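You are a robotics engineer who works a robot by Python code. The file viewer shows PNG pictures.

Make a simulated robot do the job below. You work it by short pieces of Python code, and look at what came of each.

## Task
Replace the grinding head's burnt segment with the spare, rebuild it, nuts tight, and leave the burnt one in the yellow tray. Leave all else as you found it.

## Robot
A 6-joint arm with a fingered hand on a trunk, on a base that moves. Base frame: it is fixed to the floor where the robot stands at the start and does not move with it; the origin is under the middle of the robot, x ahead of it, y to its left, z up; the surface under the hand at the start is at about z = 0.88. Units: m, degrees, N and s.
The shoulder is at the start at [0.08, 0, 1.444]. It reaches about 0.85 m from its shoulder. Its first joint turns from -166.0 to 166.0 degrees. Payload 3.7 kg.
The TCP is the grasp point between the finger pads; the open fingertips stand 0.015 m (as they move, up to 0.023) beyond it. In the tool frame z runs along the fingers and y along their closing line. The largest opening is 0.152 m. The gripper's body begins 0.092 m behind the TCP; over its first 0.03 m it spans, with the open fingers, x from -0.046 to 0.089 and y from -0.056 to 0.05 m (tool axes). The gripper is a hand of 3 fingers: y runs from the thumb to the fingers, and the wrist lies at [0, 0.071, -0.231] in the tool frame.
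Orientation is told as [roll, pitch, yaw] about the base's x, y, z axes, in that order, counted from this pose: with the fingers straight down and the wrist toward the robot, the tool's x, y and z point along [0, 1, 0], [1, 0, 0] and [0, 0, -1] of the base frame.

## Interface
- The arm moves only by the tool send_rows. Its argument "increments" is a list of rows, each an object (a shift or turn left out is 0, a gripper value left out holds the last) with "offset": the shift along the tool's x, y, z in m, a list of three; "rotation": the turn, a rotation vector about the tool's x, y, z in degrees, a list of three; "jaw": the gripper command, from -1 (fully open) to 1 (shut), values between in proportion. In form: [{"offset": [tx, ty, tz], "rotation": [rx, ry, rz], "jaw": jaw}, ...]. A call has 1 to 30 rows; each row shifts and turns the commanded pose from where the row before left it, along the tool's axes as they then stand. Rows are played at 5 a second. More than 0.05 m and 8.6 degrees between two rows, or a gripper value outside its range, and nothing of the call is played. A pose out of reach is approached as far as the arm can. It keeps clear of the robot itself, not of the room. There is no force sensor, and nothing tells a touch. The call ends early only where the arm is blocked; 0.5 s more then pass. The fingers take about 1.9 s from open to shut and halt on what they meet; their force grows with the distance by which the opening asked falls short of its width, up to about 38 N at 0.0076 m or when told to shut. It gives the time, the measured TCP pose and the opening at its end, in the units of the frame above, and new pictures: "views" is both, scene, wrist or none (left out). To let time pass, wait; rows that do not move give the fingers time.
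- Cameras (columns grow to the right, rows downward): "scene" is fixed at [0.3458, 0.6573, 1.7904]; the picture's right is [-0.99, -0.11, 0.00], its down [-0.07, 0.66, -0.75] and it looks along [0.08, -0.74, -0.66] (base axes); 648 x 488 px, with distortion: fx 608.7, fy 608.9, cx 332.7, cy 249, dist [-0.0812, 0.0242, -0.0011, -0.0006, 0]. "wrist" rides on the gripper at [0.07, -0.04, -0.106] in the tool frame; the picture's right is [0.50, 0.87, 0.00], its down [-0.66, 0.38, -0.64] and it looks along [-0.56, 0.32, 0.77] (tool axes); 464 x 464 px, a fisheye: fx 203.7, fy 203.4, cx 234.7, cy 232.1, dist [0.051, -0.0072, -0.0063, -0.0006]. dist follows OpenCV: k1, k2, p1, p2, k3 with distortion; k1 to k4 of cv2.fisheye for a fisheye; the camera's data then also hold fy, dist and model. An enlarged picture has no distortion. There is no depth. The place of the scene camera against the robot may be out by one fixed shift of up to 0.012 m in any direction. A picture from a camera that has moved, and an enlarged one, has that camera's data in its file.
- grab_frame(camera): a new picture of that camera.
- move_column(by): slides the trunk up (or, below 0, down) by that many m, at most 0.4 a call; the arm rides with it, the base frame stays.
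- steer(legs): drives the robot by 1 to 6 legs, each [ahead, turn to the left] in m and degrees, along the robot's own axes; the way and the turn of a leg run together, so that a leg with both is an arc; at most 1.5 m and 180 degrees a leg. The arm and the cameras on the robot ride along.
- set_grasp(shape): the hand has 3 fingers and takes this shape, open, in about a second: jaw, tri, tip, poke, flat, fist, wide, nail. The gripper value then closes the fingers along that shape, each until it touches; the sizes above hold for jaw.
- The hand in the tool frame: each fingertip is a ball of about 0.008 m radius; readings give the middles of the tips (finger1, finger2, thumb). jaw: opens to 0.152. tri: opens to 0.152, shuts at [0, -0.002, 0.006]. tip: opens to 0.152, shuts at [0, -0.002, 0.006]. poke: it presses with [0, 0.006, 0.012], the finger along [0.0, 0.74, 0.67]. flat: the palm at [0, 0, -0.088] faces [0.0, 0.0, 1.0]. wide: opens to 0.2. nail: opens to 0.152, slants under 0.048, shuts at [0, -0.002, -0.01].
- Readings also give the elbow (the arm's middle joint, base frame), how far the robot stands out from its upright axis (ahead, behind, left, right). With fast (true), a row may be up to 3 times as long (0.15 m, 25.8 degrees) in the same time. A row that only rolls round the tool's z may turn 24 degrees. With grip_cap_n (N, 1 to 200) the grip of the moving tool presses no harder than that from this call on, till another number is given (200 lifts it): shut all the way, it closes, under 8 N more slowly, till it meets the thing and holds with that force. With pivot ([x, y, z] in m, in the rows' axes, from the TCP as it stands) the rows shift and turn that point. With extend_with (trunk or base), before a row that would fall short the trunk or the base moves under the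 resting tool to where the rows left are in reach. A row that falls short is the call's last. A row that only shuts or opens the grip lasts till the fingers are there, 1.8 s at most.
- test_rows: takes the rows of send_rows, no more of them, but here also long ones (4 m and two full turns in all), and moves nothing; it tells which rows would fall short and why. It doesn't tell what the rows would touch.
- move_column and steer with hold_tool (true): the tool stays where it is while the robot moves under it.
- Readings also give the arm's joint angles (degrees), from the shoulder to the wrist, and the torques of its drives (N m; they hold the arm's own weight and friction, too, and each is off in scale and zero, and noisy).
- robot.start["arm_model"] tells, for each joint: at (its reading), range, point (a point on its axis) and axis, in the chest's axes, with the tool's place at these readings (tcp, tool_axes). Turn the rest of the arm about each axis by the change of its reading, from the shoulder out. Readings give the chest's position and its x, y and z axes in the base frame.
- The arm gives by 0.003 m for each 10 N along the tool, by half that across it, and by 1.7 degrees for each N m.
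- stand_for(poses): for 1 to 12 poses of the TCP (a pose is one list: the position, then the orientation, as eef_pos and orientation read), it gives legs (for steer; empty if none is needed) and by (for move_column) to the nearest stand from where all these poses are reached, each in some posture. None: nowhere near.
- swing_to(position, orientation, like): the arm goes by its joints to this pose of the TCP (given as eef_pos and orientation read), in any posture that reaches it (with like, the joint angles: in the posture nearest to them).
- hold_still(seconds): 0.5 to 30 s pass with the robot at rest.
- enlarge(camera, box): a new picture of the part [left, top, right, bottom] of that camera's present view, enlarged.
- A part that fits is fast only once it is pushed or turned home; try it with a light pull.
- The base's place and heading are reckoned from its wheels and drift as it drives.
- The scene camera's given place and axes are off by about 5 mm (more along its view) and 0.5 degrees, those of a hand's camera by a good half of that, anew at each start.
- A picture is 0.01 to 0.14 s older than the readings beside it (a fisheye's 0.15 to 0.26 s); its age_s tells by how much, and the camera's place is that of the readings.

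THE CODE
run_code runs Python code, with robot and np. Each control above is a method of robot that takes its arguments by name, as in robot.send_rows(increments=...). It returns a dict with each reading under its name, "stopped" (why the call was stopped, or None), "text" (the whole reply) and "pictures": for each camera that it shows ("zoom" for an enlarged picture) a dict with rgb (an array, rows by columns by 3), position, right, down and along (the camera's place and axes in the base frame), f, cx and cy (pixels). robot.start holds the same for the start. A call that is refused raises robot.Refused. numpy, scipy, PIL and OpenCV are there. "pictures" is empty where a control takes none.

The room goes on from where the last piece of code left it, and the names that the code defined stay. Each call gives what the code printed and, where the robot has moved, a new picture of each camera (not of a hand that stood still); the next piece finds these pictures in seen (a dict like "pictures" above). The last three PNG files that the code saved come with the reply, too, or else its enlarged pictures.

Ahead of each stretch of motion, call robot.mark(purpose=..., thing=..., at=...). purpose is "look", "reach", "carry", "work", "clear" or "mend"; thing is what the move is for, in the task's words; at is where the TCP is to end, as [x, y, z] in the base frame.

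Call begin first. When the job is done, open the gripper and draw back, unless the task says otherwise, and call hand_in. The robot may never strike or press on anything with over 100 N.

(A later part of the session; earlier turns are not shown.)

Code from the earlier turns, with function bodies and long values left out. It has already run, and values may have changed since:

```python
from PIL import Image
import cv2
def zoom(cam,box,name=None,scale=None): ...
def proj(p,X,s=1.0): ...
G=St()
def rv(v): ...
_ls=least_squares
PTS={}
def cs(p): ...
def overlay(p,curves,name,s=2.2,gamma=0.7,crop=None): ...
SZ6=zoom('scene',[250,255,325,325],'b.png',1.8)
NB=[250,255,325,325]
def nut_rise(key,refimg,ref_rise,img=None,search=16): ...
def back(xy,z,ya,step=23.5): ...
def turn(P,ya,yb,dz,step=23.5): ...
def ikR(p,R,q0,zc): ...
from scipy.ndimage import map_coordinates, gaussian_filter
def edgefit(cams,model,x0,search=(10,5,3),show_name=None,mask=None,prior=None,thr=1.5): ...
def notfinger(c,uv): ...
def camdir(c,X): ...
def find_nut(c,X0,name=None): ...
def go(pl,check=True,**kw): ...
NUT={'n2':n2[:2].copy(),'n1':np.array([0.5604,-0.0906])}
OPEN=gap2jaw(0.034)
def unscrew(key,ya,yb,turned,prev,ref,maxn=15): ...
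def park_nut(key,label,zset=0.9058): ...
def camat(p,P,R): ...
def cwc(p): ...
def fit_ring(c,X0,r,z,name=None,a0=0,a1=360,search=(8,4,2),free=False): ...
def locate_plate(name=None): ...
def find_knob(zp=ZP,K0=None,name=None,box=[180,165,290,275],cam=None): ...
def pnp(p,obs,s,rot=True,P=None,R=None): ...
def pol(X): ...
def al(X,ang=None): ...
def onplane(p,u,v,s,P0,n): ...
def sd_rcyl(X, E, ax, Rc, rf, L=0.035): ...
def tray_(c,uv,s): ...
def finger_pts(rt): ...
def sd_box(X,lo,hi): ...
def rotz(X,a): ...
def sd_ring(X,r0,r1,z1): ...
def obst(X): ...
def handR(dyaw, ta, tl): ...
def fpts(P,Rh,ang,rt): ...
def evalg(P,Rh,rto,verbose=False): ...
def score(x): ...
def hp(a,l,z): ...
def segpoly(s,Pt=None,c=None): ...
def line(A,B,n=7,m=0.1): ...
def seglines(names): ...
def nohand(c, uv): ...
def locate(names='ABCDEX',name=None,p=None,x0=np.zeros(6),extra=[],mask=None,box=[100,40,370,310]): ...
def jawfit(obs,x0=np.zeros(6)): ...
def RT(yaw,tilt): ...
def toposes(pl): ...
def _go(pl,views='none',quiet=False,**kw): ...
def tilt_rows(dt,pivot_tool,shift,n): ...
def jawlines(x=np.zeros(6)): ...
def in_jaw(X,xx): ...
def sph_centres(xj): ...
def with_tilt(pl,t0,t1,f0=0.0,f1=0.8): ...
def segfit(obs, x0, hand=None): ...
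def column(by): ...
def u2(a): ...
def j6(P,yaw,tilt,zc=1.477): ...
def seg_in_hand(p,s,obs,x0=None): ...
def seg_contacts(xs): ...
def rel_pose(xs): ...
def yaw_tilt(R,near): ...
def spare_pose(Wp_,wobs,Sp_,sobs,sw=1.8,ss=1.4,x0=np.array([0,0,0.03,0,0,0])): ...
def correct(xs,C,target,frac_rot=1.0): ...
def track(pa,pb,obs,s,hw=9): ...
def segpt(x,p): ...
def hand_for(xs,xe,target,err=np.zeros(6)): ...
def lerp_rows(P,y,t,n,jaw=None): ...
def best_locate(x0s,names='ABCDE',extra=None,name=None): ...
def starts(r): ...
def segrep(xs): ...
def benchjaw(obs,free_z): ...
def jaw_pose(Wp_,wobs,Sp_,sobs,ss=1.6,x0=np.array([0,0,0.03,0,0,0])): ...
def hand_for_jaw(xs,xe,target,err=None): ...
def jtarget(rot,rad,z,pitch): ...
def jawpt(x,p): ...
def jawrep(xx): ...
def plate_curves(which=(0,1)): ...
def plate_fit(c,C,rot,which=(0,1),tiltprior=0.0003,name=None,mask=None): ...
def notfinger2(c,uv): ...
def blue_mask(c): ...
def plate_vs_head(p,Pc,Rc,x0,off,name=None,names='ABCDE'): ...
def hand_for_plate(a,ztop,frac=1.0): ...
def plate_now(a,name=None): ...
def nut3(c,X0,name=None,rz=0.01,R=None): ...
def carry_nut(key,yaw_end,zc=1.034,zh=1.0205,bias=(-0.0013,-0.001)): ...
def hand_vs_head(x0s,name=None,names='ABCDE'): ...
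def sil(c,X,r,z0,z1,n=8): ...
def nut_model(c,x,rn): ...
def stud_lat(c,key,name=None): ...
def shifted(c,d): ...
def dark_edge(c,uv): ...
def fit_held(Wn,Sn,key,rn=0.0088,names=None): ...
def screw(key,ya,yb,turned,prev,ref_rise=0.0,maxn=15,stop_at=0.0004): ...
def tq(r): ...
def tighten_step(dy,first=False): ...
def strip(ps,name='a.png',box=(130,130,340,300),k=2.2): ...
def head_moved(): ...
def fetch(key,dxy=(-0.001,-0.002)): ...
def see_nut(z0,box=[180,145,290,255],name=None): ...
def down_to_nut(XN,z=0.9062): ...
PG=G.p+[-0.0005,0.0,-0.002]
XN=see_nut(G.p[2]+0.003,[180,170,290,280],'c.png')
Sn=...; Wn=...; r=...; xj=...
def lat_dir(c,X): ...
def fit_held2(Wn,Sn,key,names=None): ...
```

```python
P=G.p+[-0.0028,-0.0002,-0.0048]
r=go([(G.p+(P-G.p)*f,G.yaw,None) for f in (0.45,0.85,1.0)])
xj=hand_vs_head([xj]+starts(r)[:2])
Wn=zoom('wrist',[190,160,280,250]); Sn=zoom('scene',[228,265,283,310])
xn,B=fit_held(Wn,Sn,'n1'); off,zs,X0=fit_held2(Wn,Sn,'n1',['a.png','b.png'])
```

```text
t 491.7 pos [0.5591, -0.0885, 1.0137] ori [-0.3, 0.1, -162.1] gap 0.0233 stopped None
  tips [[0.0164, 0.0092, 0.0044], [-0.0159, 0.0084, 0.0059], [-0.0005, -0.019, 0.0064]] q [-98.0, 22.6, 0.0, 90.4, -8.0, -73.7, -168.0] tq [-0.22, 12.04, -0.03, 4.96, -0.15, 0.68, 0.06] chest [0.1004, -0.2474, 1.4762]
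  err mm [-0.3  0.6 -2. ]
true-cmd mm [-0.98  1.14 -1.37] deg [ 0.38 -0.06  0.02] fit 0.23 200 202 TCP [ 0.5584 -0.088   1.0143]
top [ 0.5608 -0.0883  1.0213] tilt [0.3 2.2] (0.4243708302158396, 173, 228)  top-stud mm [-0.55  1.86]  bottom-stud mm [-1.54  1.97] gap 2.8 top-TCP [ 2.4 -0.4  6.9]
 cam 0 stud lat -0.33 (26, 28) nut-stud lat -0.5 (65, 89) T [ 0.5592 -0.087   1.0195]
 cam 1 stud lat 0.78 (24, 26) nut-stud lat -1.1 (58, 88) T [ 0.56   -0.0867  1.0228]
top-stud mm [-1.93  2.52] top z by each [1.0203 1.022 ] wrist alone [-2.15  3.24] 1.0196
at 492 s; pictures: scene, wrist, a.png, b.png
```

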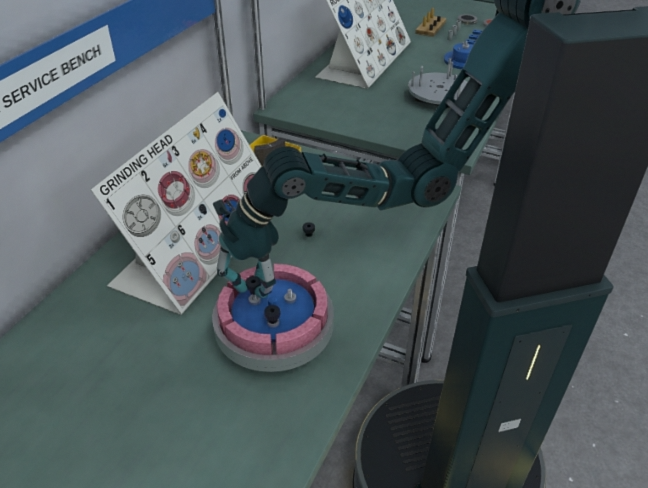

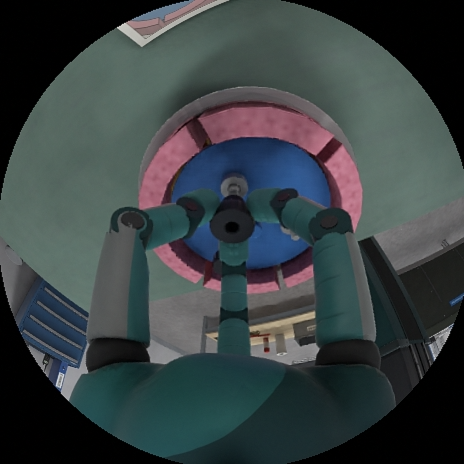

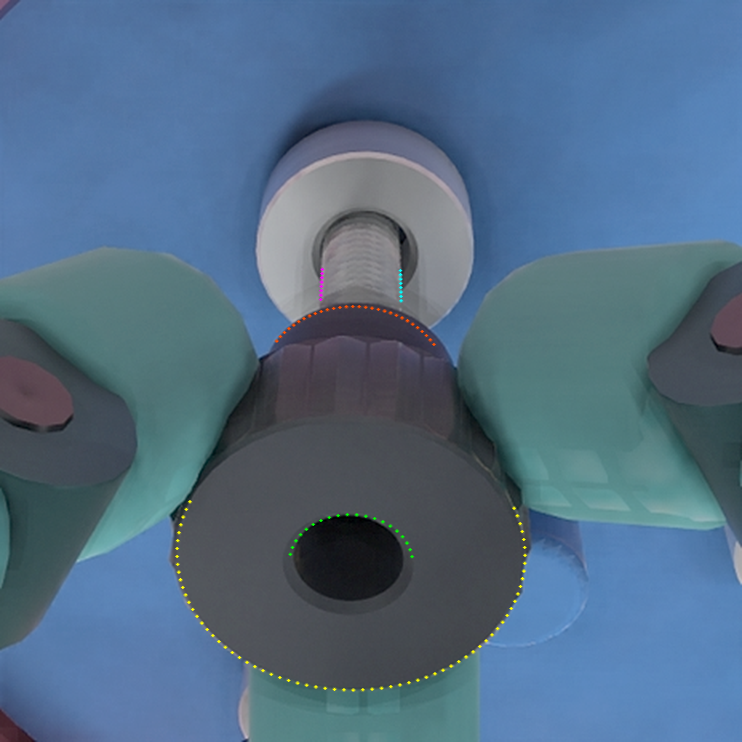

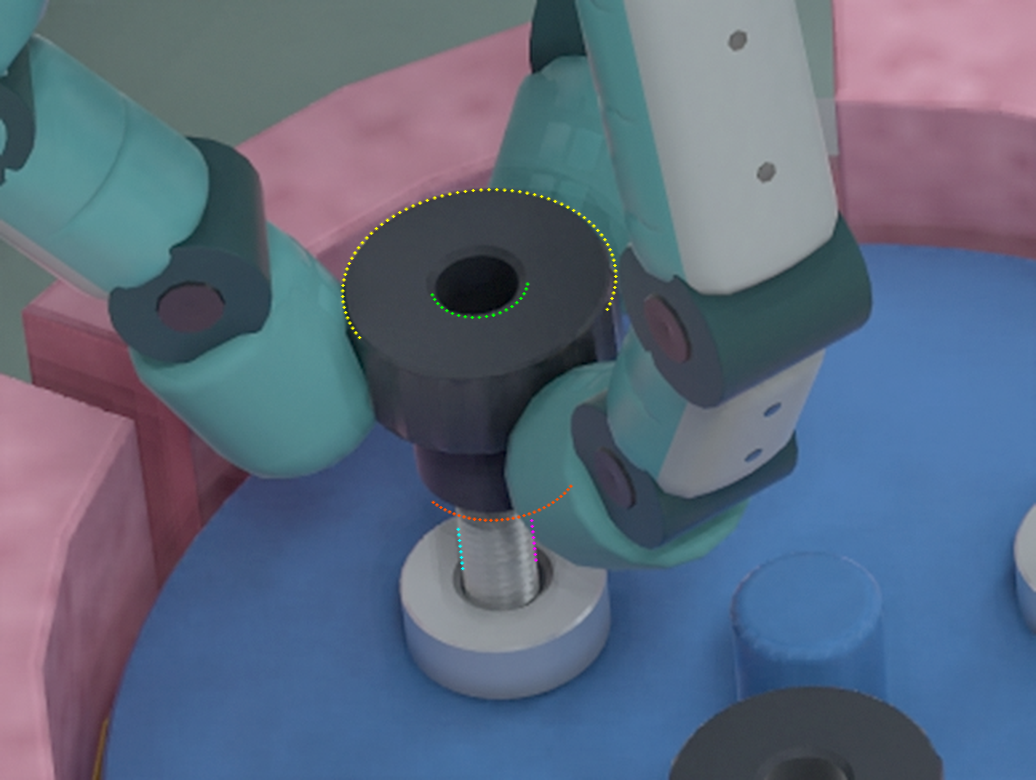

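```python
P=G.p+[0.0016,-0.0016,0.0]
r=go([(P,G.yaw,None)])
xj=hand_vs_head([xj]+starts(r)[:2])
Wn=zoom('wrist',[190,160,280,250]); Sn=zoom('scene',[228,265,283,310])
xn,B=fit_held(Wn,Sn,'n1'); off,zs,X0=fit_held2(Wn,Sn,'n1',['a.png','b.png'])
```

```text
t 492.5 pos [0.5614, -0.0899, 1.0126] ori [-0.3, 0.1, -162.1] gap 0.0237 stopped None
  tips [[0.0164, 0.0092, 0.0044], [-0.0159, 0.0084, 0.0059], [-0.0005, -0.019, 0.0064]] q [-97.6, 22.6, 0.0, 90.3, -7.7, -73.7, -168.4] tq [0.24, 12.72, 0.16, 5.14, -0.11, 0.39, 0.0] chest [0.1004, -0.2474, 1.4762]
  err mm [ 0.4  0.8 -3.1]
true-cmd mm [-1.36 -0.24 -2.24] deg [ 0.47 -0.1  -0.06] fit 0.22 195 197 TCP [ 0.5596 -0.0909  1.0135]
top [ 0.5625 -0.0918  1.0209] tilt [1. 3.] (0.44912402827587977, 165, 223)  top-stud mm [ 1.14 -1.62]  bottom-stud mm [-0.21 -1.16] gap 2.5 top-TCP [ 2.9 -0.9  7.5]
 cam 0 stud lat -0.76 (17, 28) nut-stud lat 1.33 (66, 87) T [ 0.5604 -0.0901  1.0187]
 cam 1 stud lat 0.71 (27, 28) nut-stud lat -0.25 (60, 89) T [ 0.5617 -0.0896  1.0226]
top-stud mm [ 0.45 -2.31] top z by each [1.0221 1.02  ] wrist alone [-0.93  0.18] 1.0189
at 493 s; pictures: scene, wrist, a.png, b.png
```

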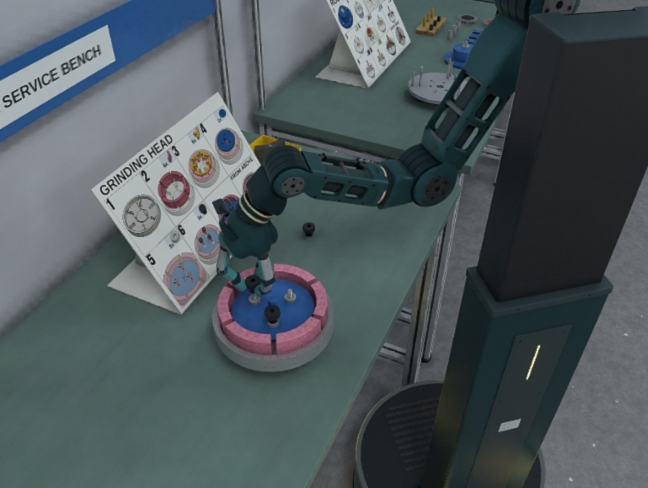

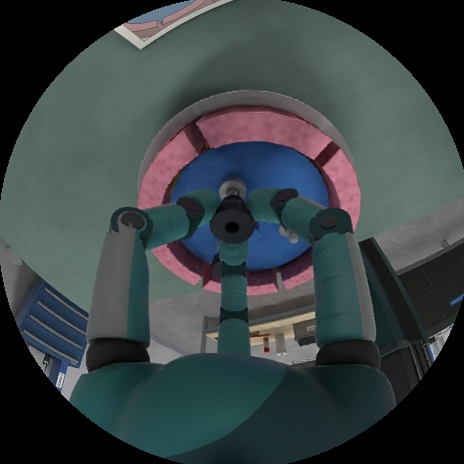

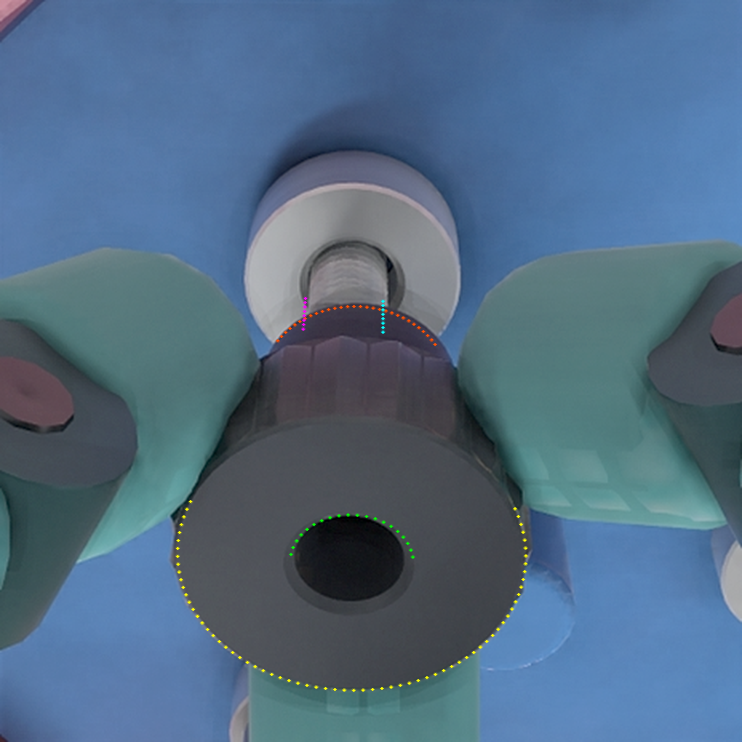

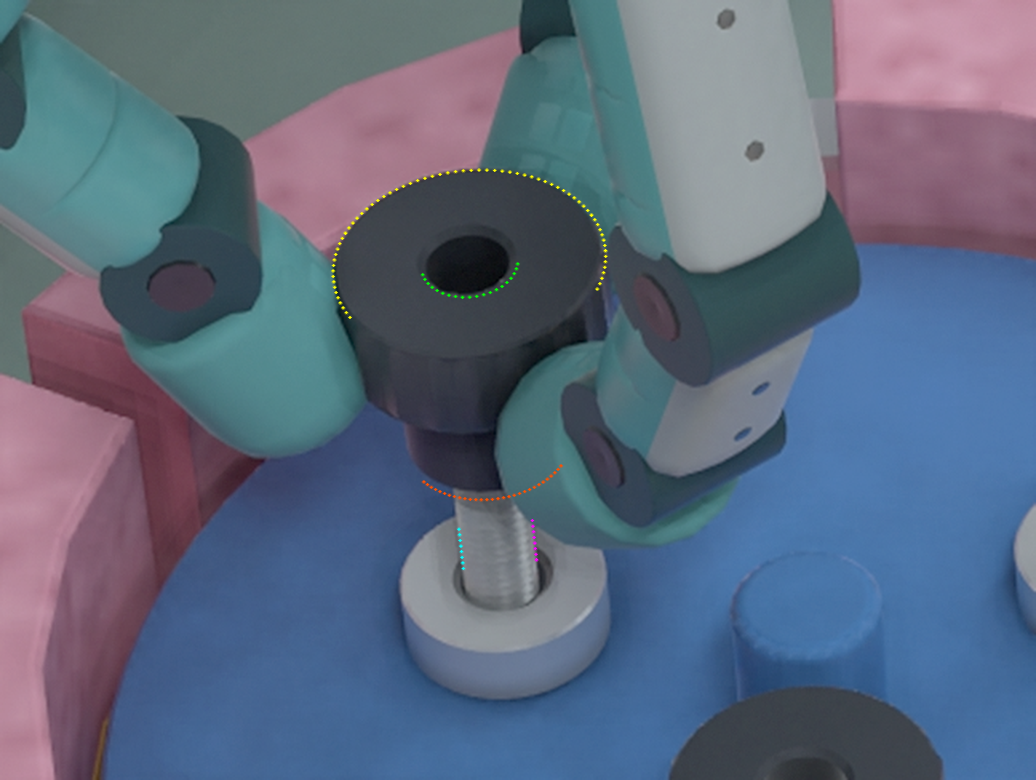

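```python
p0=G.p.copy(); d=np.array([0.0001,0.0007,0])
r=go([(p0+d+[0,0,-z],G.yaw,None) for z in (0.0012,0.0032,0.0055,0.008)])
xj=hand_vs_head([xj]+starts(r)[:2])
Wn=zoom('wrist',[190,160,280,250]); Sn=zoom('scene',[228,265,283,310])
xn,B=fit_held(Wn,Sn,'n1',names=['a.png','b.png'])
```

```text
t 493.8 pos [0.5615, -0.0904, 1.0066] ori [-0.3, 0.0, -162.1] gap 0.0234 stopped None
  tips [[0.0164, 0.0092, 0.0044], [-0.017, 0.0091, 0.0068], [-0.0005, -0.019, 0.0064]] q [-97.6, 22.5, 0.0, 88.7, -7.8, -72.0, -168.2] tq [-0.2, 12.11, 0.33, 5.07, -0.42, 0.75, -0.06] chest [0.1004, -0.2472, 1.4762]
  err mm [ 0.4 -0.4 -1.1]
true-cmd mm [-0.93  0.04 -0.2 ] deg [ 0.53 -0.12 -0.06] fit 0.24 195 197 TCP [ 0.5602 -0.09    1.0075]
top [ 0.5624 -0.0901  1.014 ] tilt [0.2 2.4] (0.5707855541058393, 154, 226)  top-stud mm [0.99 0.09]  bottom-stud mm [-0.08  0.17] gap -4.5 top-TCP [ 2.2 -0.1  6.5]
at 494 s; pictures: scene, wrist, a.png, b.png
```

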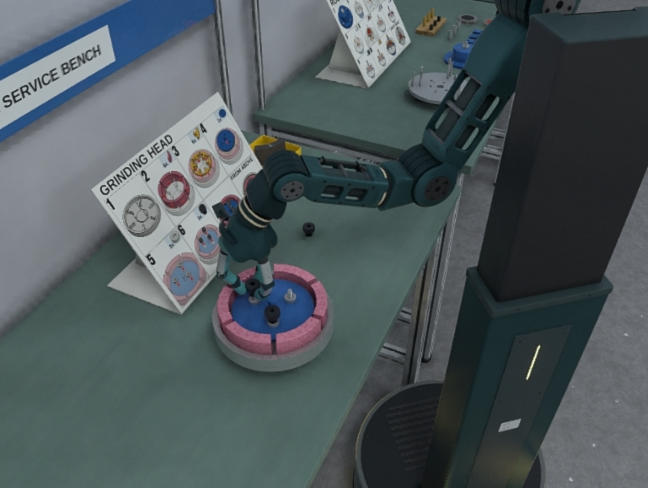

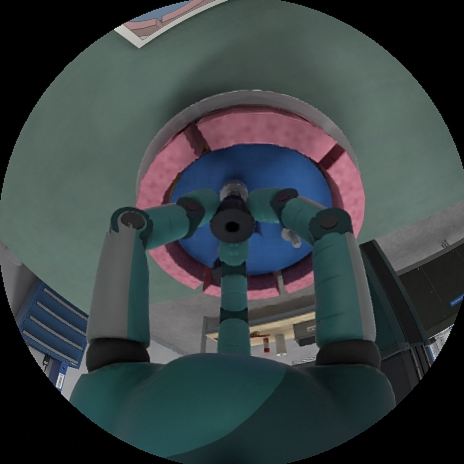

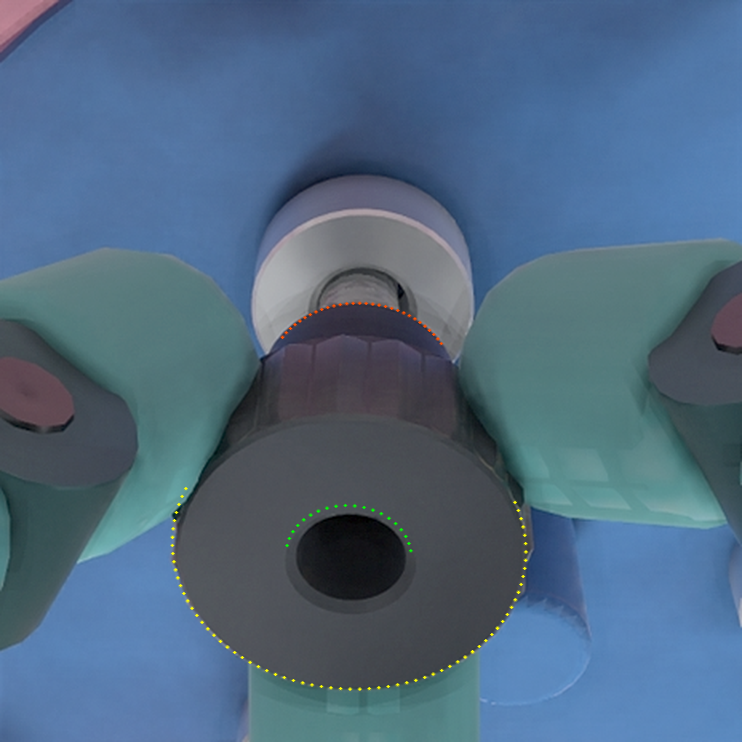

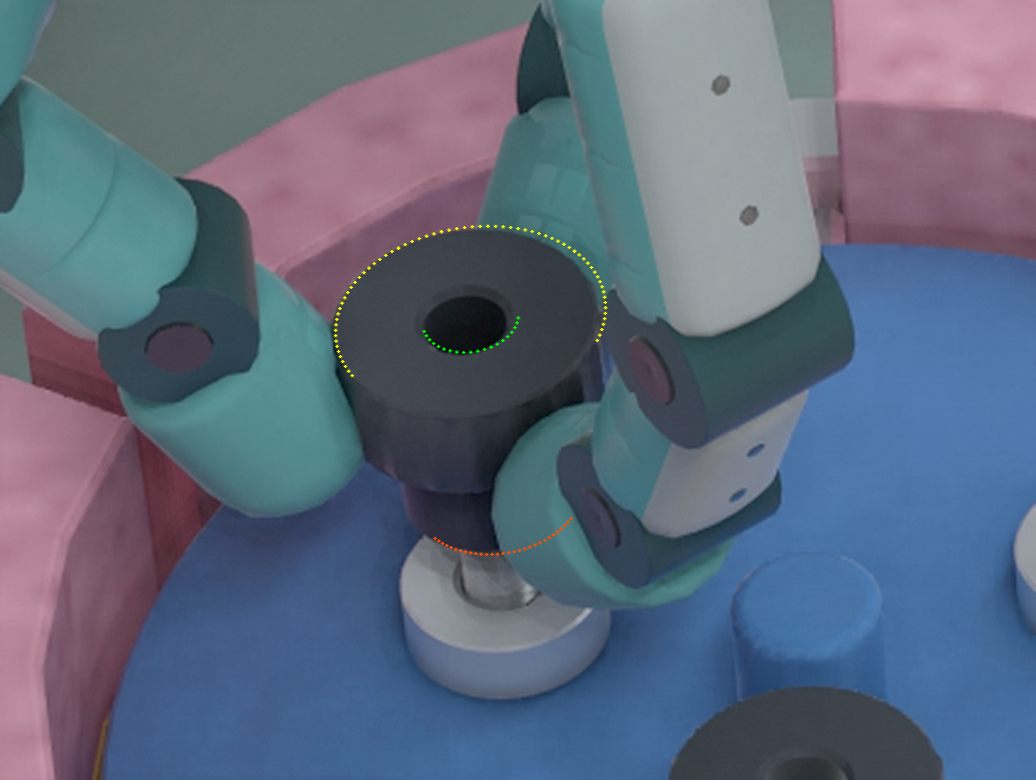

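```python
p0=G.p.copy(); T=np.r_[p0[:2],0.9990]
r=go([(p0+(T-p0)*f,G.yaw,None) for f in (0.25,0.55,0.82,1.0)],quiet=True)
rise0,lat,q,img=nut_rise('n1',SZ6,0.0,search=50); print(rise0,lat,q)
if rise0<0.0056 and q>0.7:
    robot.mark(purpose='work',thing='thumb nut',at=[float(NUT['n1'][0]),float(NUT['n1'][1]),1.002])
    p0=G.p.copy(); T=np.r_[NUT['n1'],0.9984]
    ys=np.linspace(198,128,4)[1:]
    r=go([(p0+(T-p0)*(i+1)/3,y,1.0) for i,y in enumerate(ys)],grip_cap_n=20)
    r=go([(G.p+[0,0,0.002],G.yaw,OPEN)],quiet=True)
    r=go(back(NUT['n1'],1.0030,199)[1:])
    rise,lat,q,img=nut_rise('n1',SZ6,0.0,search=50); print(rise,lat,q)
Image.fromarray(img['rgb']).save('a.png')
```

```text
0.004988724450630164 0.22430640558630155 0.979
t 496.2 pos [0.5631, -0.0885, 0.9987] ori [-0.4, 0.2, 128.0] gap 0.0235 stopped None
  tips [[0.0164, 0.0092, 0.0044], [-0.0163, 0.0094, 0.0059], [0.0002, -0.0192, 0.0051]] q [-104.5, 33.3, 0.0, 68.2, -40.6, -97.6, -98.2] tq [0.45, 11.84, -0.22, 2.42, -0.68, -0.49, -0.12] chest [0.1016, -0.2459, 1.4781]
  err mm [1.7 1.7 0.3]
t 498.2 pos [0.5608, -0.0896, 1.0022] ori [0.1, 0.0, -160.6] gap 0.0343 stopped None
  tips [[0.0206, 0.0113, 0.0061], [-0.0213, 0.0123, 0.0066], [-0.0005, -0.0252, 0.0064]] q [-97.6, 22.2, 0.0, 88.3, -7.3, -71.1, -169.7] tq [0.57, 11.75, -0.36, 4.93, -0.11, 0.46, 0.07] chest [0.1004, -0.2477, 1.4773]
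  err mm [-0.6  0.6 -0.8]
0.004803956878384603 0.16970246463866068 0.977
at 498 s; pictures: scene, wrist, a.png
```

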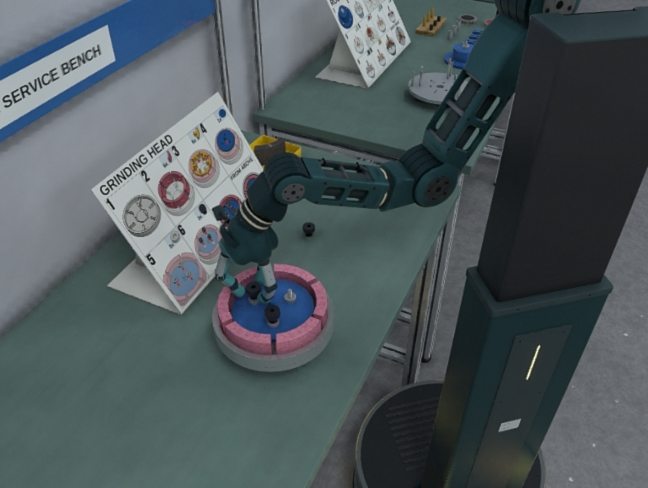

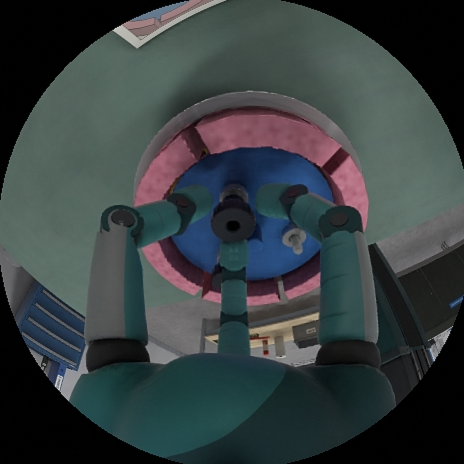

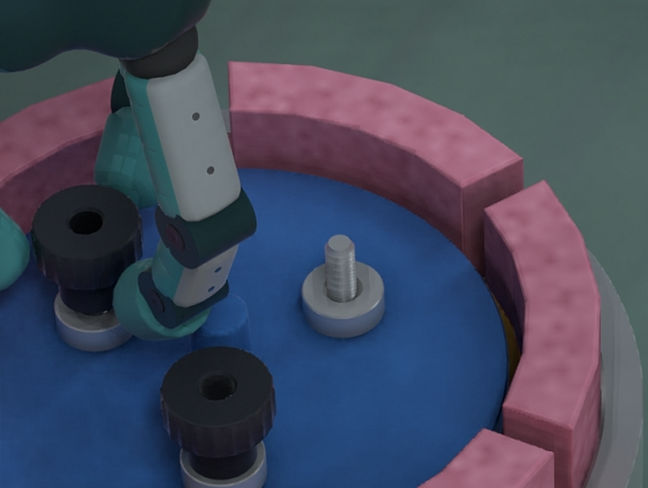

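```python
turned,prev,img=screw('n1',199,90,70,rise,maxn=14,stop_at=0.00038)
Image.fromarray(img['rgb']).save('a.png')
```

```text
502.7 179 rise 4.43 lat 0.06 0.976 gap 0.025 [0.5621, -0.0884, 1.0021] 1.003
507.3 288 rise 4.06 lat 0.2 0.967 gap 0.026 [0.5609, -0.0906, 1.0007] 1.0026
512.1 397 rise 3.7 lat 0.09 0.97 gap 0.0258 [0.5626, -0.0899, 1.0004] 1.0023
517.0 506 rise 3.33 lat -0.02 0.972 gap 0.0258 [0.5619, -0.0899, 1.0] 1.0022
521.6 615 rise 3.05 lat 0.15 0.979 gap 0.023 [0.5616, -0.0904, 0.9992] 1.0022
527.0 724 rise 2.68 lat 0.04 0.978 gap 0.0222 [0.5608, -0.0915, 1.0002] 1.0022
531.8 833 rise 2.31 lat -0.07 0.975 gap 0.0248 [0.5615, -0.0899, 1.0002] 1.0022
537.1 942 rise 1.85 lat 0.3 0.972 gap 0.0213 [0.5605, -0.0904, 1.0007] 1.0022
541.9 1051 rise 1.57 lat 0.21 0.961 gap 0.0225 [0.5617, -0.0908, 1.0] 1.0022
547.1 1160 rise 1.2 lat 0.1 0.967 gap 0.0223 [0.5633, -0.0898, 0.9991] 1.0022
552.2 1269 rise 0.74 lat -0.03 0.969 gap 0.0224 [0.5624, -0.0894, 0.9998] 1.0022
557.3 1378 rise 0.37 lat 0.11 0.975 gap 0.0246 [0.5607, -0.0909, 0.9999] 1.0022
at 557 s; pictures: scene, wrist, a.png
```

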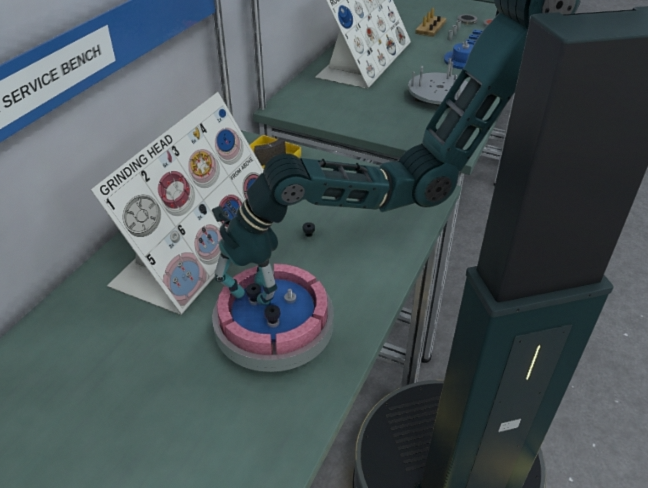

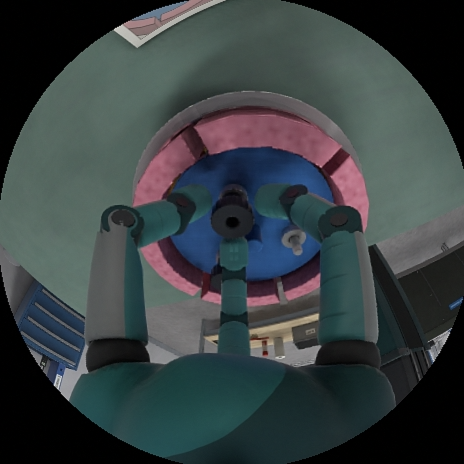

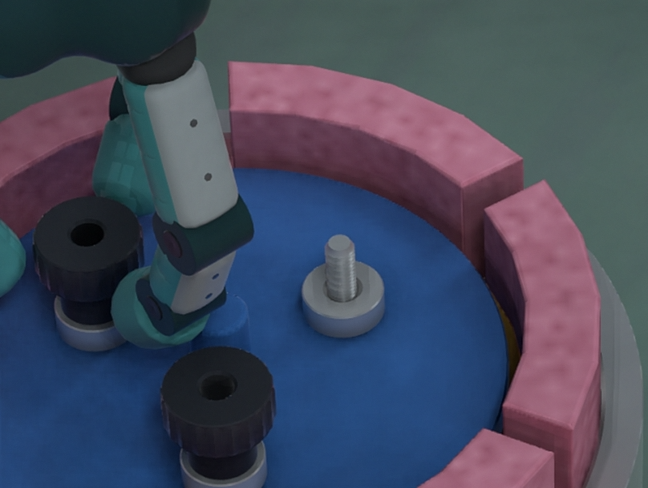

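```python
r=go(turn(G.p,G.yaw,90,-0.0008),grip_cap_n=25,quiet=True); print(tq(r),r['finger_gap'])
r=go(back(NUT['n1'],1.0016,199),quiet=True)
rise,lat,q,img=nut_rise('n1',SZ6,0.0,search=50); print('rise',rise,lat,q)
r,U=tighten_step(45,True); Us=[U]
for k in range(3):
    if tq(r)[6]>0.88 or r['finger_gap']<0.02: break
    r,U=tighten_step(12); Us.append(U)
print('head',head_moved()); strip(Us)
```

```text
[ 0.54 17.4  -0.31  4.42 -0.81 -0.11  0.24] 0.0231
rise 9.238378612278083e-05 0.027301970473820398 0.982
564.6 cmd yaw 154.0 lag -0.1 tq [ 1.05 12.97 -0.4   4.59 -0.74 -0.74 -0.3 ] gap 0.0227 stopped None tips [[0.0142, 0.0081, 0.0058], [-0.0128, 0.0073, 0.0027], [0.0, -0.0147, 0.0043]]
565.3 cmd yaw 142.0 lag 0.0 tq [ 0.03 12.04  0.08  4.44 -0.75 -1.01 -0.33] gap 0.0227 stopped None tips [[0.0142, 0.0081, 0.0058], [-0.0128, 0.0073, 0.0027], [0.0, -0.0147, 0.0043]]
566.0 cmd yaw 130.0 lag 0.1 tq [ 0.12 13.11  0.26  3.61 -0.69 -0.99 -0.29] gap 0.0228 stopped None tips [[0.0142, 0.0081, 0.0058], [-0.0128, 0.0073, 0.0027], [0.0, -0.0147, 0.0043]]
566.7 cmd yaw 118.0 lag 0.2 tq [ 0.07 13.71 -0.26  3.61 -0.62 -1.2  -0.17] gap 0.0225 stopped None tips [[0.0142, 0.0081, 0.0058], [-0.0128, 0.0073, 0.0027], [0.0, -0.0147, 0.0043]]
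head 0.0
at 567 s; pictures: scene, wrist, a.png
```

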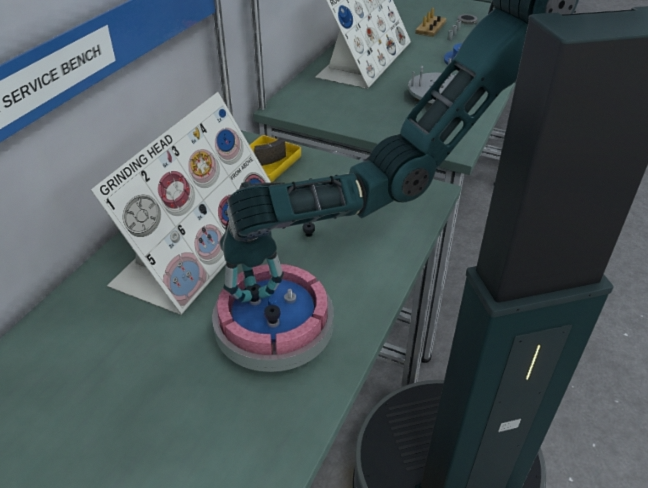

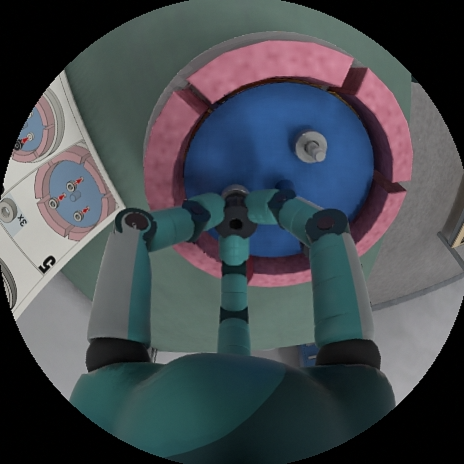

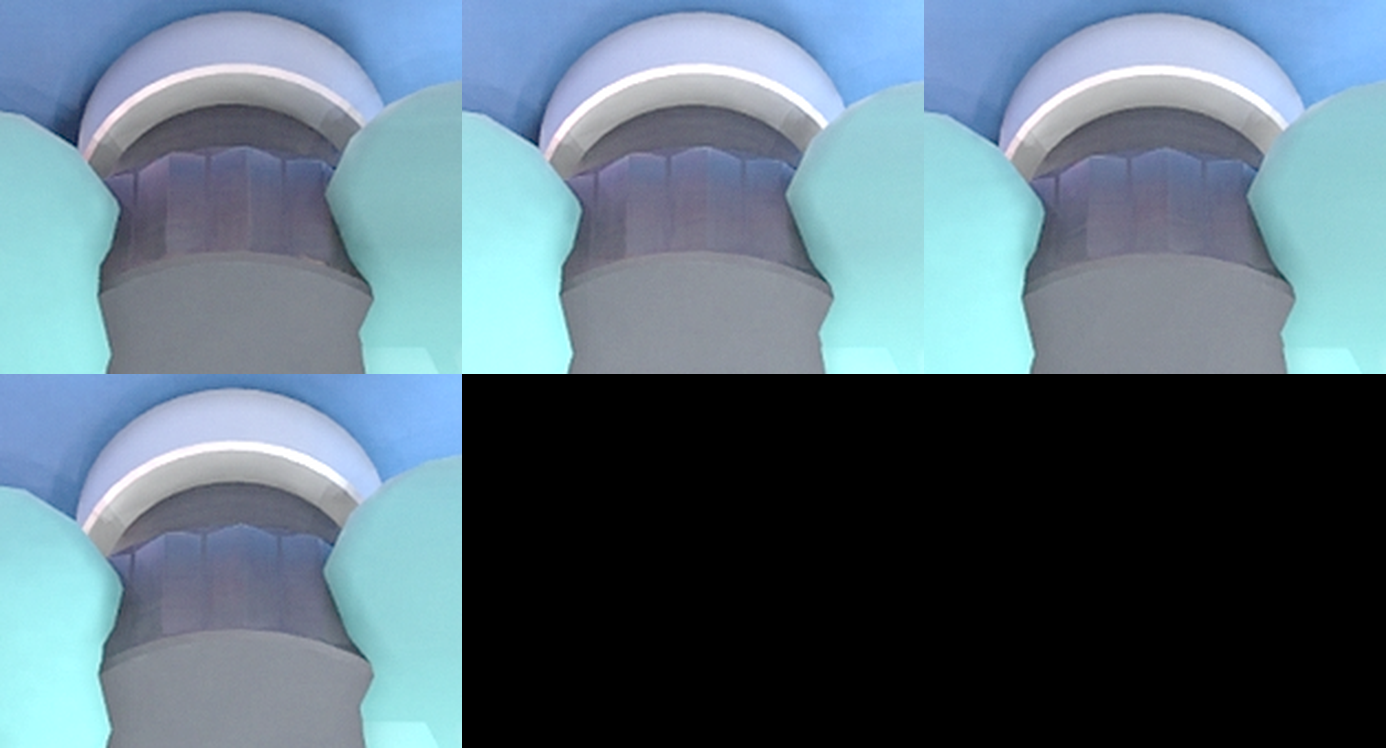

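```python
def fine_rise(key,img=None,ref=None,ref_rise=0.0,hw=(19,15)):
    ref=SZ6 if ref is None else ref
    ps=[zoom('scene',NB) for _ in range(3)] if img is None else [img]
    c=cs(ps[0]); X=PTS[key]+[0,0,ref_rise]; u,v=proj(c,X)[0]; k=(proj(c,X+[0,0,0.001])-proj(c,X))[0]
    A=cv2.GaussianBlur(ref['rgb'].astype(np.float32).mean(2),(0,0),1.0); B=cv2.GaussianBlur(np.mean([p['rgb'] for p in ps],0).astype(np.float32).mean(2),(0,0),1.0)
    uu,vv=np.meshgrid(np.arange(-hw[0],hw[0]+1)+u,np.arange(-hw[1],hw[1]+1)+v); a=map_coordinates(A,[vv,uu],order=3).ravel(); a=(a-a.mean())/a.std()
    def f(d):
        b=map_coordinates(B,[vv+d[1],uu+d[0]],order=3).ravel(); return (b-b.mean())/b.std()-a
    r=_ls(f,[0,0]); d=r.x
    return round(1000*ref_rise+d[1]/k[1],3),round(d[0]-d[1]*k[0]/k[1],2),round(1-0.5*np.mean(r.fun**2),3),ps[0]
for k in ('n1','n3'):
    o=fine_rise(k); print(k,o[:3])
print('n1 before this stroke',fine_rise('n1',img)[:3])
o=Image.new('RGB',(1296,488)); o.paste(Image.fromarray(SZ6['rgb']),(0,0)); o.paste(Image.fromarray(fine_rise('n1')[3]['rgb']),(648,0)); o.save('a.png')
print(G.last['text'])
```

```text
n1 (np.float64(-0.277), np.float64(0.46), np.float32(0.981))
n3 (np.float64(-0.264), np.float64(0.24), np.float32(0.986))
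n1 before this stroke (np.float64(0.06), np.float64(0.21), np.float32(0.989))
time_s: 566.7
eef_pos: [0.5627, -0.0897, 0.9973]
orientation: [-0.2, -0.1, 118.2]
finger_gap: 0.0225
shape: jaw
fingertips: [[0.0142, 0.0081, 0.0058], [-0.0128, 0.0073, 0.0027], [0.0, -0.0147, 0.0043]]
joint angles: [-104.2, 36.0, 0.0, 63.1, -40.5, -102.0, -89.4]
joint torques: [0.07, 13.71, -0.26, 3.61, -0.62, -1.2, -0.17]
elbow: [0.3161, -0.184, 1.2193]
joints allow a turn about the tool's z of: [40.0, -80.0]
trunk travel left (down, up): [-0.838, 0.002]
robot x, y, heading: [0.0979, -0.246, -67.9]
stands out: [0.268, 0.268, 0.543, 0.304]
chest position: [0.1018, -0.2467, 1.4763]
chest axes: [[0.3773, -0.9261, 0.0001], [0.9261, 0.3773, -0.0015], [0.0013, 0.0007, 1.0]]
at 567 s; pictures: a.png
```

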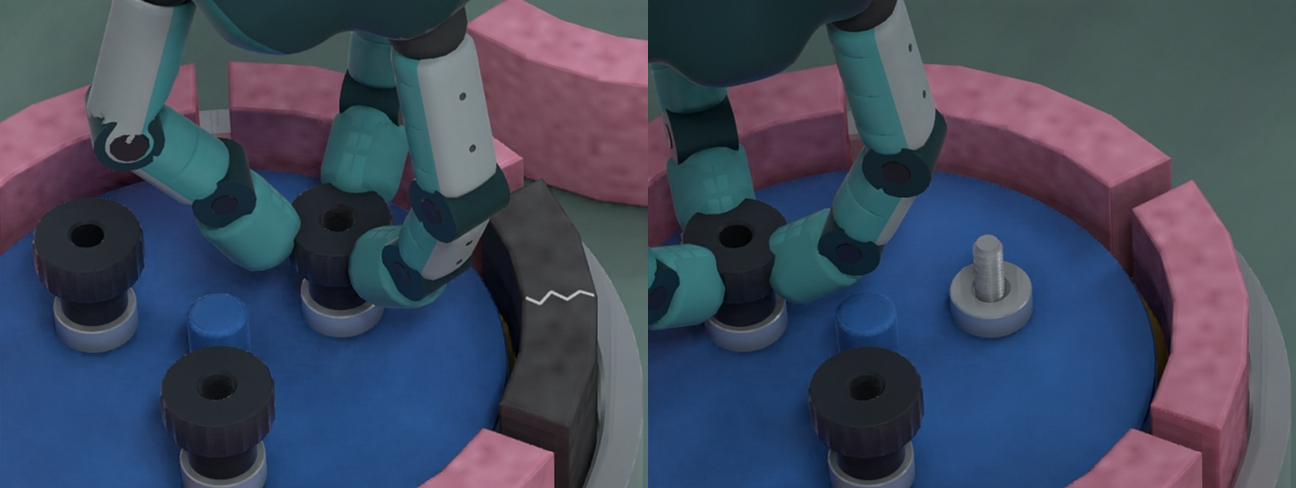

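```python
r0=G.last
robot.mark(purpose='clear',thing='thumb nut',at=[float(G.p[0]),float(G.p[1]),1.027])
r1=go([(G.p.copy(),G.yaw,OPEN)])
AM=robot.start['arm_model']
def jac(r):
    q=np.radians(np.array(r['joint angles'])-np.array(AM['at'])); R=np.eye(3); t=np.zeros(3); ax=[]; pt=[]
    for i in range(7):
        a=np.array(AM['axis'][i]); p=np.array(AM['point'][i]); ax.append(R@a); pt.append(R@p+t)
        Ri=rv(a*q[i]); t=t+R@(p-Ri@p); R=R@Ri
    tcp=R@np.array(AM['tcp'])+t; Cx=np.array(r['chest axes']).T
    return np.array([np.r_[Cx@np.cross(a,tcp-p),Cx@a] for a,p in zip(ax,pt)])
def wrench(ra,rb):
    J=jac(ra); d=tq(ra)-tq(rb); k=[0,1,3,4,5,6]; W=np.diag(1/np.array([0.8,0.9,0.5,0.15,0.15,0.08]))
    A=W@J[k]; C=np.linalg.inv(A.T@A+np.diag(1/np.array([20,20,20,0.15,0.15,2.])**2)); w=C@A.T@W@d[k]
    print('hand exerts F',w[:3].round(1),'M',w[3:].round(2),'+-',np.sqrt(np.diag(C))[5].round(2)); return w
wrench(r0,r1); print(fine_rise('n1')[:3])
```

```text
t 567.9 pos [0.56, -0.0912, 0.9979] ori [0.0, -0.2, 117.9] gap 0.0331 stopped None
  tips [[0.0187, 0.011, 0.0046], [-0.0181, 0.0104, 0.0029], [0.0002, -0.02, 0.0039]] q [-104.2, 35.9, 0.0, 63.3, -40.5, -102.4, -89.5] tq [0.08, 13.79, -0.28, 3.84, -0.56, -0.12, -0.06] chest [0.1004, -0.2473, 1.4774]
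  err mm [-1.4 -1.  -3.1]
hand exerts F [-3.7 -1.3  3. ] M [-0.01  0.   -0.33] +- 0.11
(np.float64(-0.269), np.float64(0.41), np.float32(0.985))
at 568 s; pictures: scene, wrist, 1086_zoom.png, 1087_zoom.png, 1088_zoom.png
```

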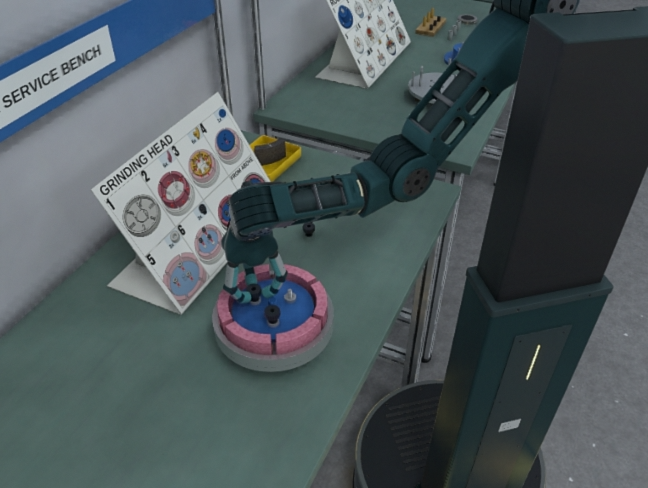

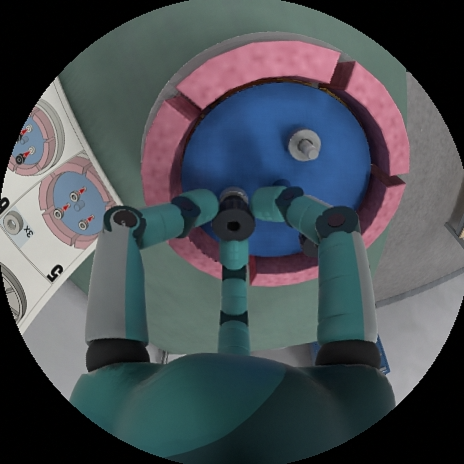

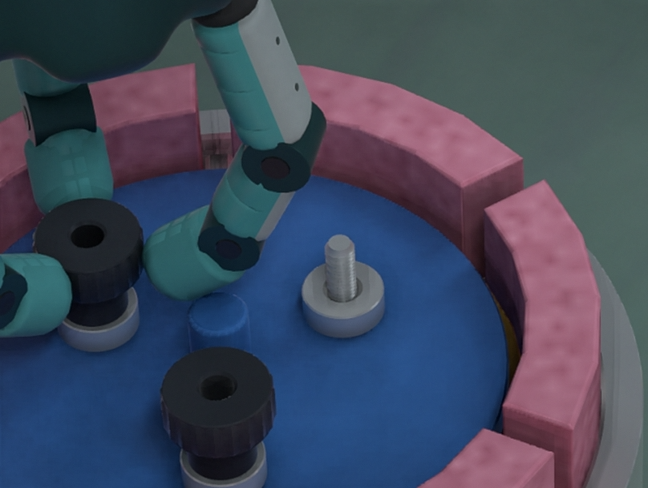

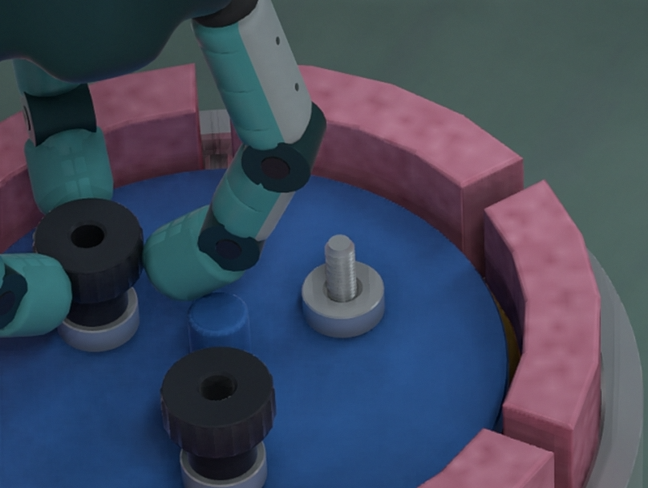

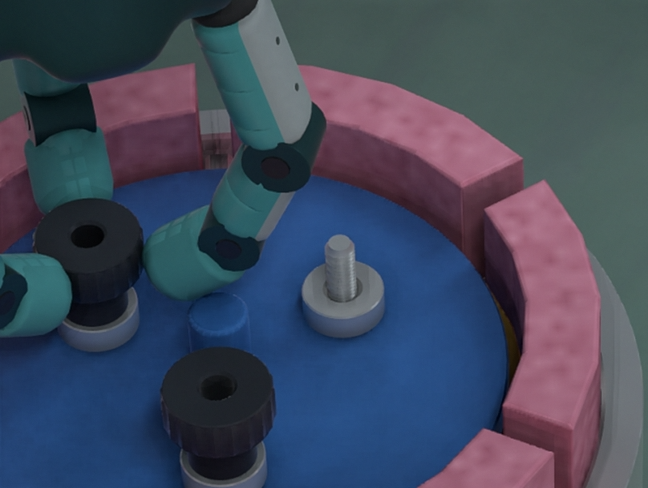

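```python
FREE=[([-41.7,12.1,0,90.1,-19.3,-73.4,-145.3],[-0.08,9.28,-0.27,4.53,-0.4,0.4,-0.02]),([-42.1,12.3,0,82.6,-21.3,-66.8,-140.8],[0.48,8.76,-0.39,4.63,-0.25,0.36,0.04]),
([-101.4,24.5,0,91.9,-8.1,-93.4,-161.5],[0.72,12.51,0.02,5.93,0.03,0.25,0.04]),([-59.7,-13.9,0,118,-27.3,-75,-135.9],[-0.77,2.5,-0.17,5.18,-0.55,0.49,0.07]),
([-59.3,-14.3,0,111.5,-28.5,-69,-132.5],[0.33,2.85,-0.04,5.14,-0.36,0.44,0]),([-81.8,15.2,0,83.1,-32.5,-74.8,-123.8],[-0.58,10.34,0.07,4.51,-0.59,0.38,0.12]),
([-81.2,14.5,0,78,-33.3,-69.6,-120.9],[0.14,10.23,0.13,4.86,-0.57,0.37,0.11]),([-105.8,21.1,0,93.6,-9.2,-76,-166.8],[0.48,11.5,0.04,5.35,-0.08,0.64,0.08]),
([-105.2,20.3,0,91.2,-6.8,-71.9,-169.8],[-0.79,11.31,0.14,5.44,0.01,0.63,0.02]),([-72.8,9.1,0,91.2,-28.6,-71.9,-133.2],[-0.42,8.11,-0.23,5.48,-0.59,0.32,0.05]),
([-97.6,23.6,0,89.9,-7.7,-74.2,-168.6],[0.46,11.74,0.01,5.27,-0.04,0.66,0.11]),([-97.6,22.2,0,88.3,-7.3,-71.1,-169.7],[0.57,11.75,-0.36,4.93,-0.11,0.46,0.07]),
([-104.2,35.9,0,63.3,-40.5,-102.4,-89.5],[0.08,13.79,-0.28,3.84,-0.56,-0.12,-0.06]),([-108,33.2,0,73.3,-42.1,-113.2,-88.7],[0.44,14.5,0.36,5.0,-0.8,-0.15,0.02]),([-100.5,24.4,0,79.7,-7.5,-83.8,-159.9],[0.14,13.15,0.12,4.3,-0.27,0.34,0.02])]
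def greg(qd):
    q=np.radians(np.array(qd)-np.array(AM['at'])); R=np.eye(3); ax=[]; Rs=[]
    for i in range(7):
        a=np.array(AM['axis'][i]); ax.append(R@a); R=R@rv(a*q[i]); Rs.append(R)
    Y=np.zeros((7,21+7))
    for j in range(7):
        for k in range(j,7): Y[j,3*k:3*k+3]=np.cross([0,0,1.],ax[j])@Rs[k]
        Y[j,21+j]=1
    return Y
sg=np.array([0.5,0.5,0.3,0.35,0.1,0.1,0.05])
Y=np.vstack([greg(q)/sg[:,None] for q,t in FREE]); b=np.concatenate([np.array(t)/sg for q,t in FREE])
TH=np.linalg.solve(Y.T@Y+np.diag(np.r_[np.full(21,1/15.**2),1/(sg*0.8)**2]),Y.T@b)
print('rms',((Y@TH-b).reshape(-1,7)*sg).std(0).round(2))
def load(r,show=True):
    J=jac(r); d=tq(r)-greg(r['joint angles'])@TH; k=[0,1,3,4,5,6]; W=np.diag(1/np.array([0.7,0.7,0.4,0.12,0.12,0.06]))
    A=W@J[k]; C=np.linalg.inv(A.T@A+np.diag(1/np.array([20,20,20,0.15,0.15,2.])**2)); w=C@A.T@W@d[k]
    if show: print('   F',w[:3].round(1),'clockwise torque',round(-w[5],2),'+-',np.sqrt(np.diag(C))[5].round(2))
    return -w[5]
load(r0); load(r1)
def fake(P,yaw,t): return {'joint angles':j6(np.array(P),yaw,np.zeros(3))[0],'joint torques':t,'chest axes':r0['chest axes']}
for yaw,t in [(177,[-1.49,12.67,-0.08,5.71,0.03,0.31,0.18]),(152,[-2.09,14.62,-0.17,5.37,-0.02,0.45,0.27]),(132,[-0.74,16.87,-0.49,5.75,-0.38,0.37,0.27]),(119,[-1.12,16.62,-0.13,5.66,-0.52,0.46,0.37]),(106,[-0.22,17.57,0.26,5.5,-0.44,0.6,0.54]),(186,[-1.93,14.02,0.13,6.32,0.04,1.14,0.48]),(170,[-1.06,14.86,0.05,5.12,-0.33,0.93,0.54]),(154,[-1.38,15.5,-0.66,5.43,-0.25,0.76,0.75]),(146,[-0.62,15.91,0.02,5.52,-0.3,0.65,0.78]),(138,[-0.41,16.59,0.11,5.67,-0.54,0.8,0.97])]:
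    print('n3',yaw,end=''); load(fake(np.r_[NUT['n3'],1.001],yaw,t))
for yaw,t in [(154,[1.05,12.97,-0.4,4.59,-0.74,-0.74,-0.3]),(142,[0.03,12.04,0.08,4.44,-0.75,-1.01,-0.33]),(130,[0.12,13.11,0.26,3.61,-0.69,-0.99,-0.29])]:
    print('n1',yaw,end=''); load(fake(np.r_[NUT['n1'],1.001],yaw,t))
```

```text
rms [0.48 0.51 0.21 0.42 0.1  0.07 0.05]
   F [-4.1 -1.3  2.1] clockwise torque 0.26 +- 0.09
   F [-0.4 -0.  -0.9] clockwise torque -0.07 +- 0.09
n3 177   F [-2.6  1.5  2.3] clockwise torque 0.02 +- 0.09
n3 152   F [-1.5  3.4  1.8] clockwise torque 0.02 +- 0.09
n3 132   F [-0.1  3.2  4. ] clockwise torque 0.06 +- 0.09
n3 119   F [1.1 3.4 2.6] clockwise torque 0.08 +- 0.09
n3 106   F [2.8 4.1 1.5] clockwise torque 0.2 +- 0.09
n3 186   F [0.2 3.6 2.1] clockwise torque 0.17 +- 0.09
n3 170   F [1.6 3.3 0.1] clockwise torque 0.28 +- 0.09
n3 154   F [1.  4.4 0.9] clockwise torque 0.42 +- 0.09
n3 146   F [1.2 4.2 1.2] clockwise torque 0.47 +- 0.09
n3 138   F [2.7 4.5 1. ] clockwise torque 0.58 +- 0.09
n1 154   F [-3.9 -2.6  3. ] clockwise torque 0.06 +- 0.09
n1 142   F [-4.9 -2.4  2.6] clockwise torque 0.1 +- 0.09
n1 130   F [-4.  -1.8  1.4] clockwise torque 0.11 +- 0.09
at 568 s; pictures: none, as the robot has not moved
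```

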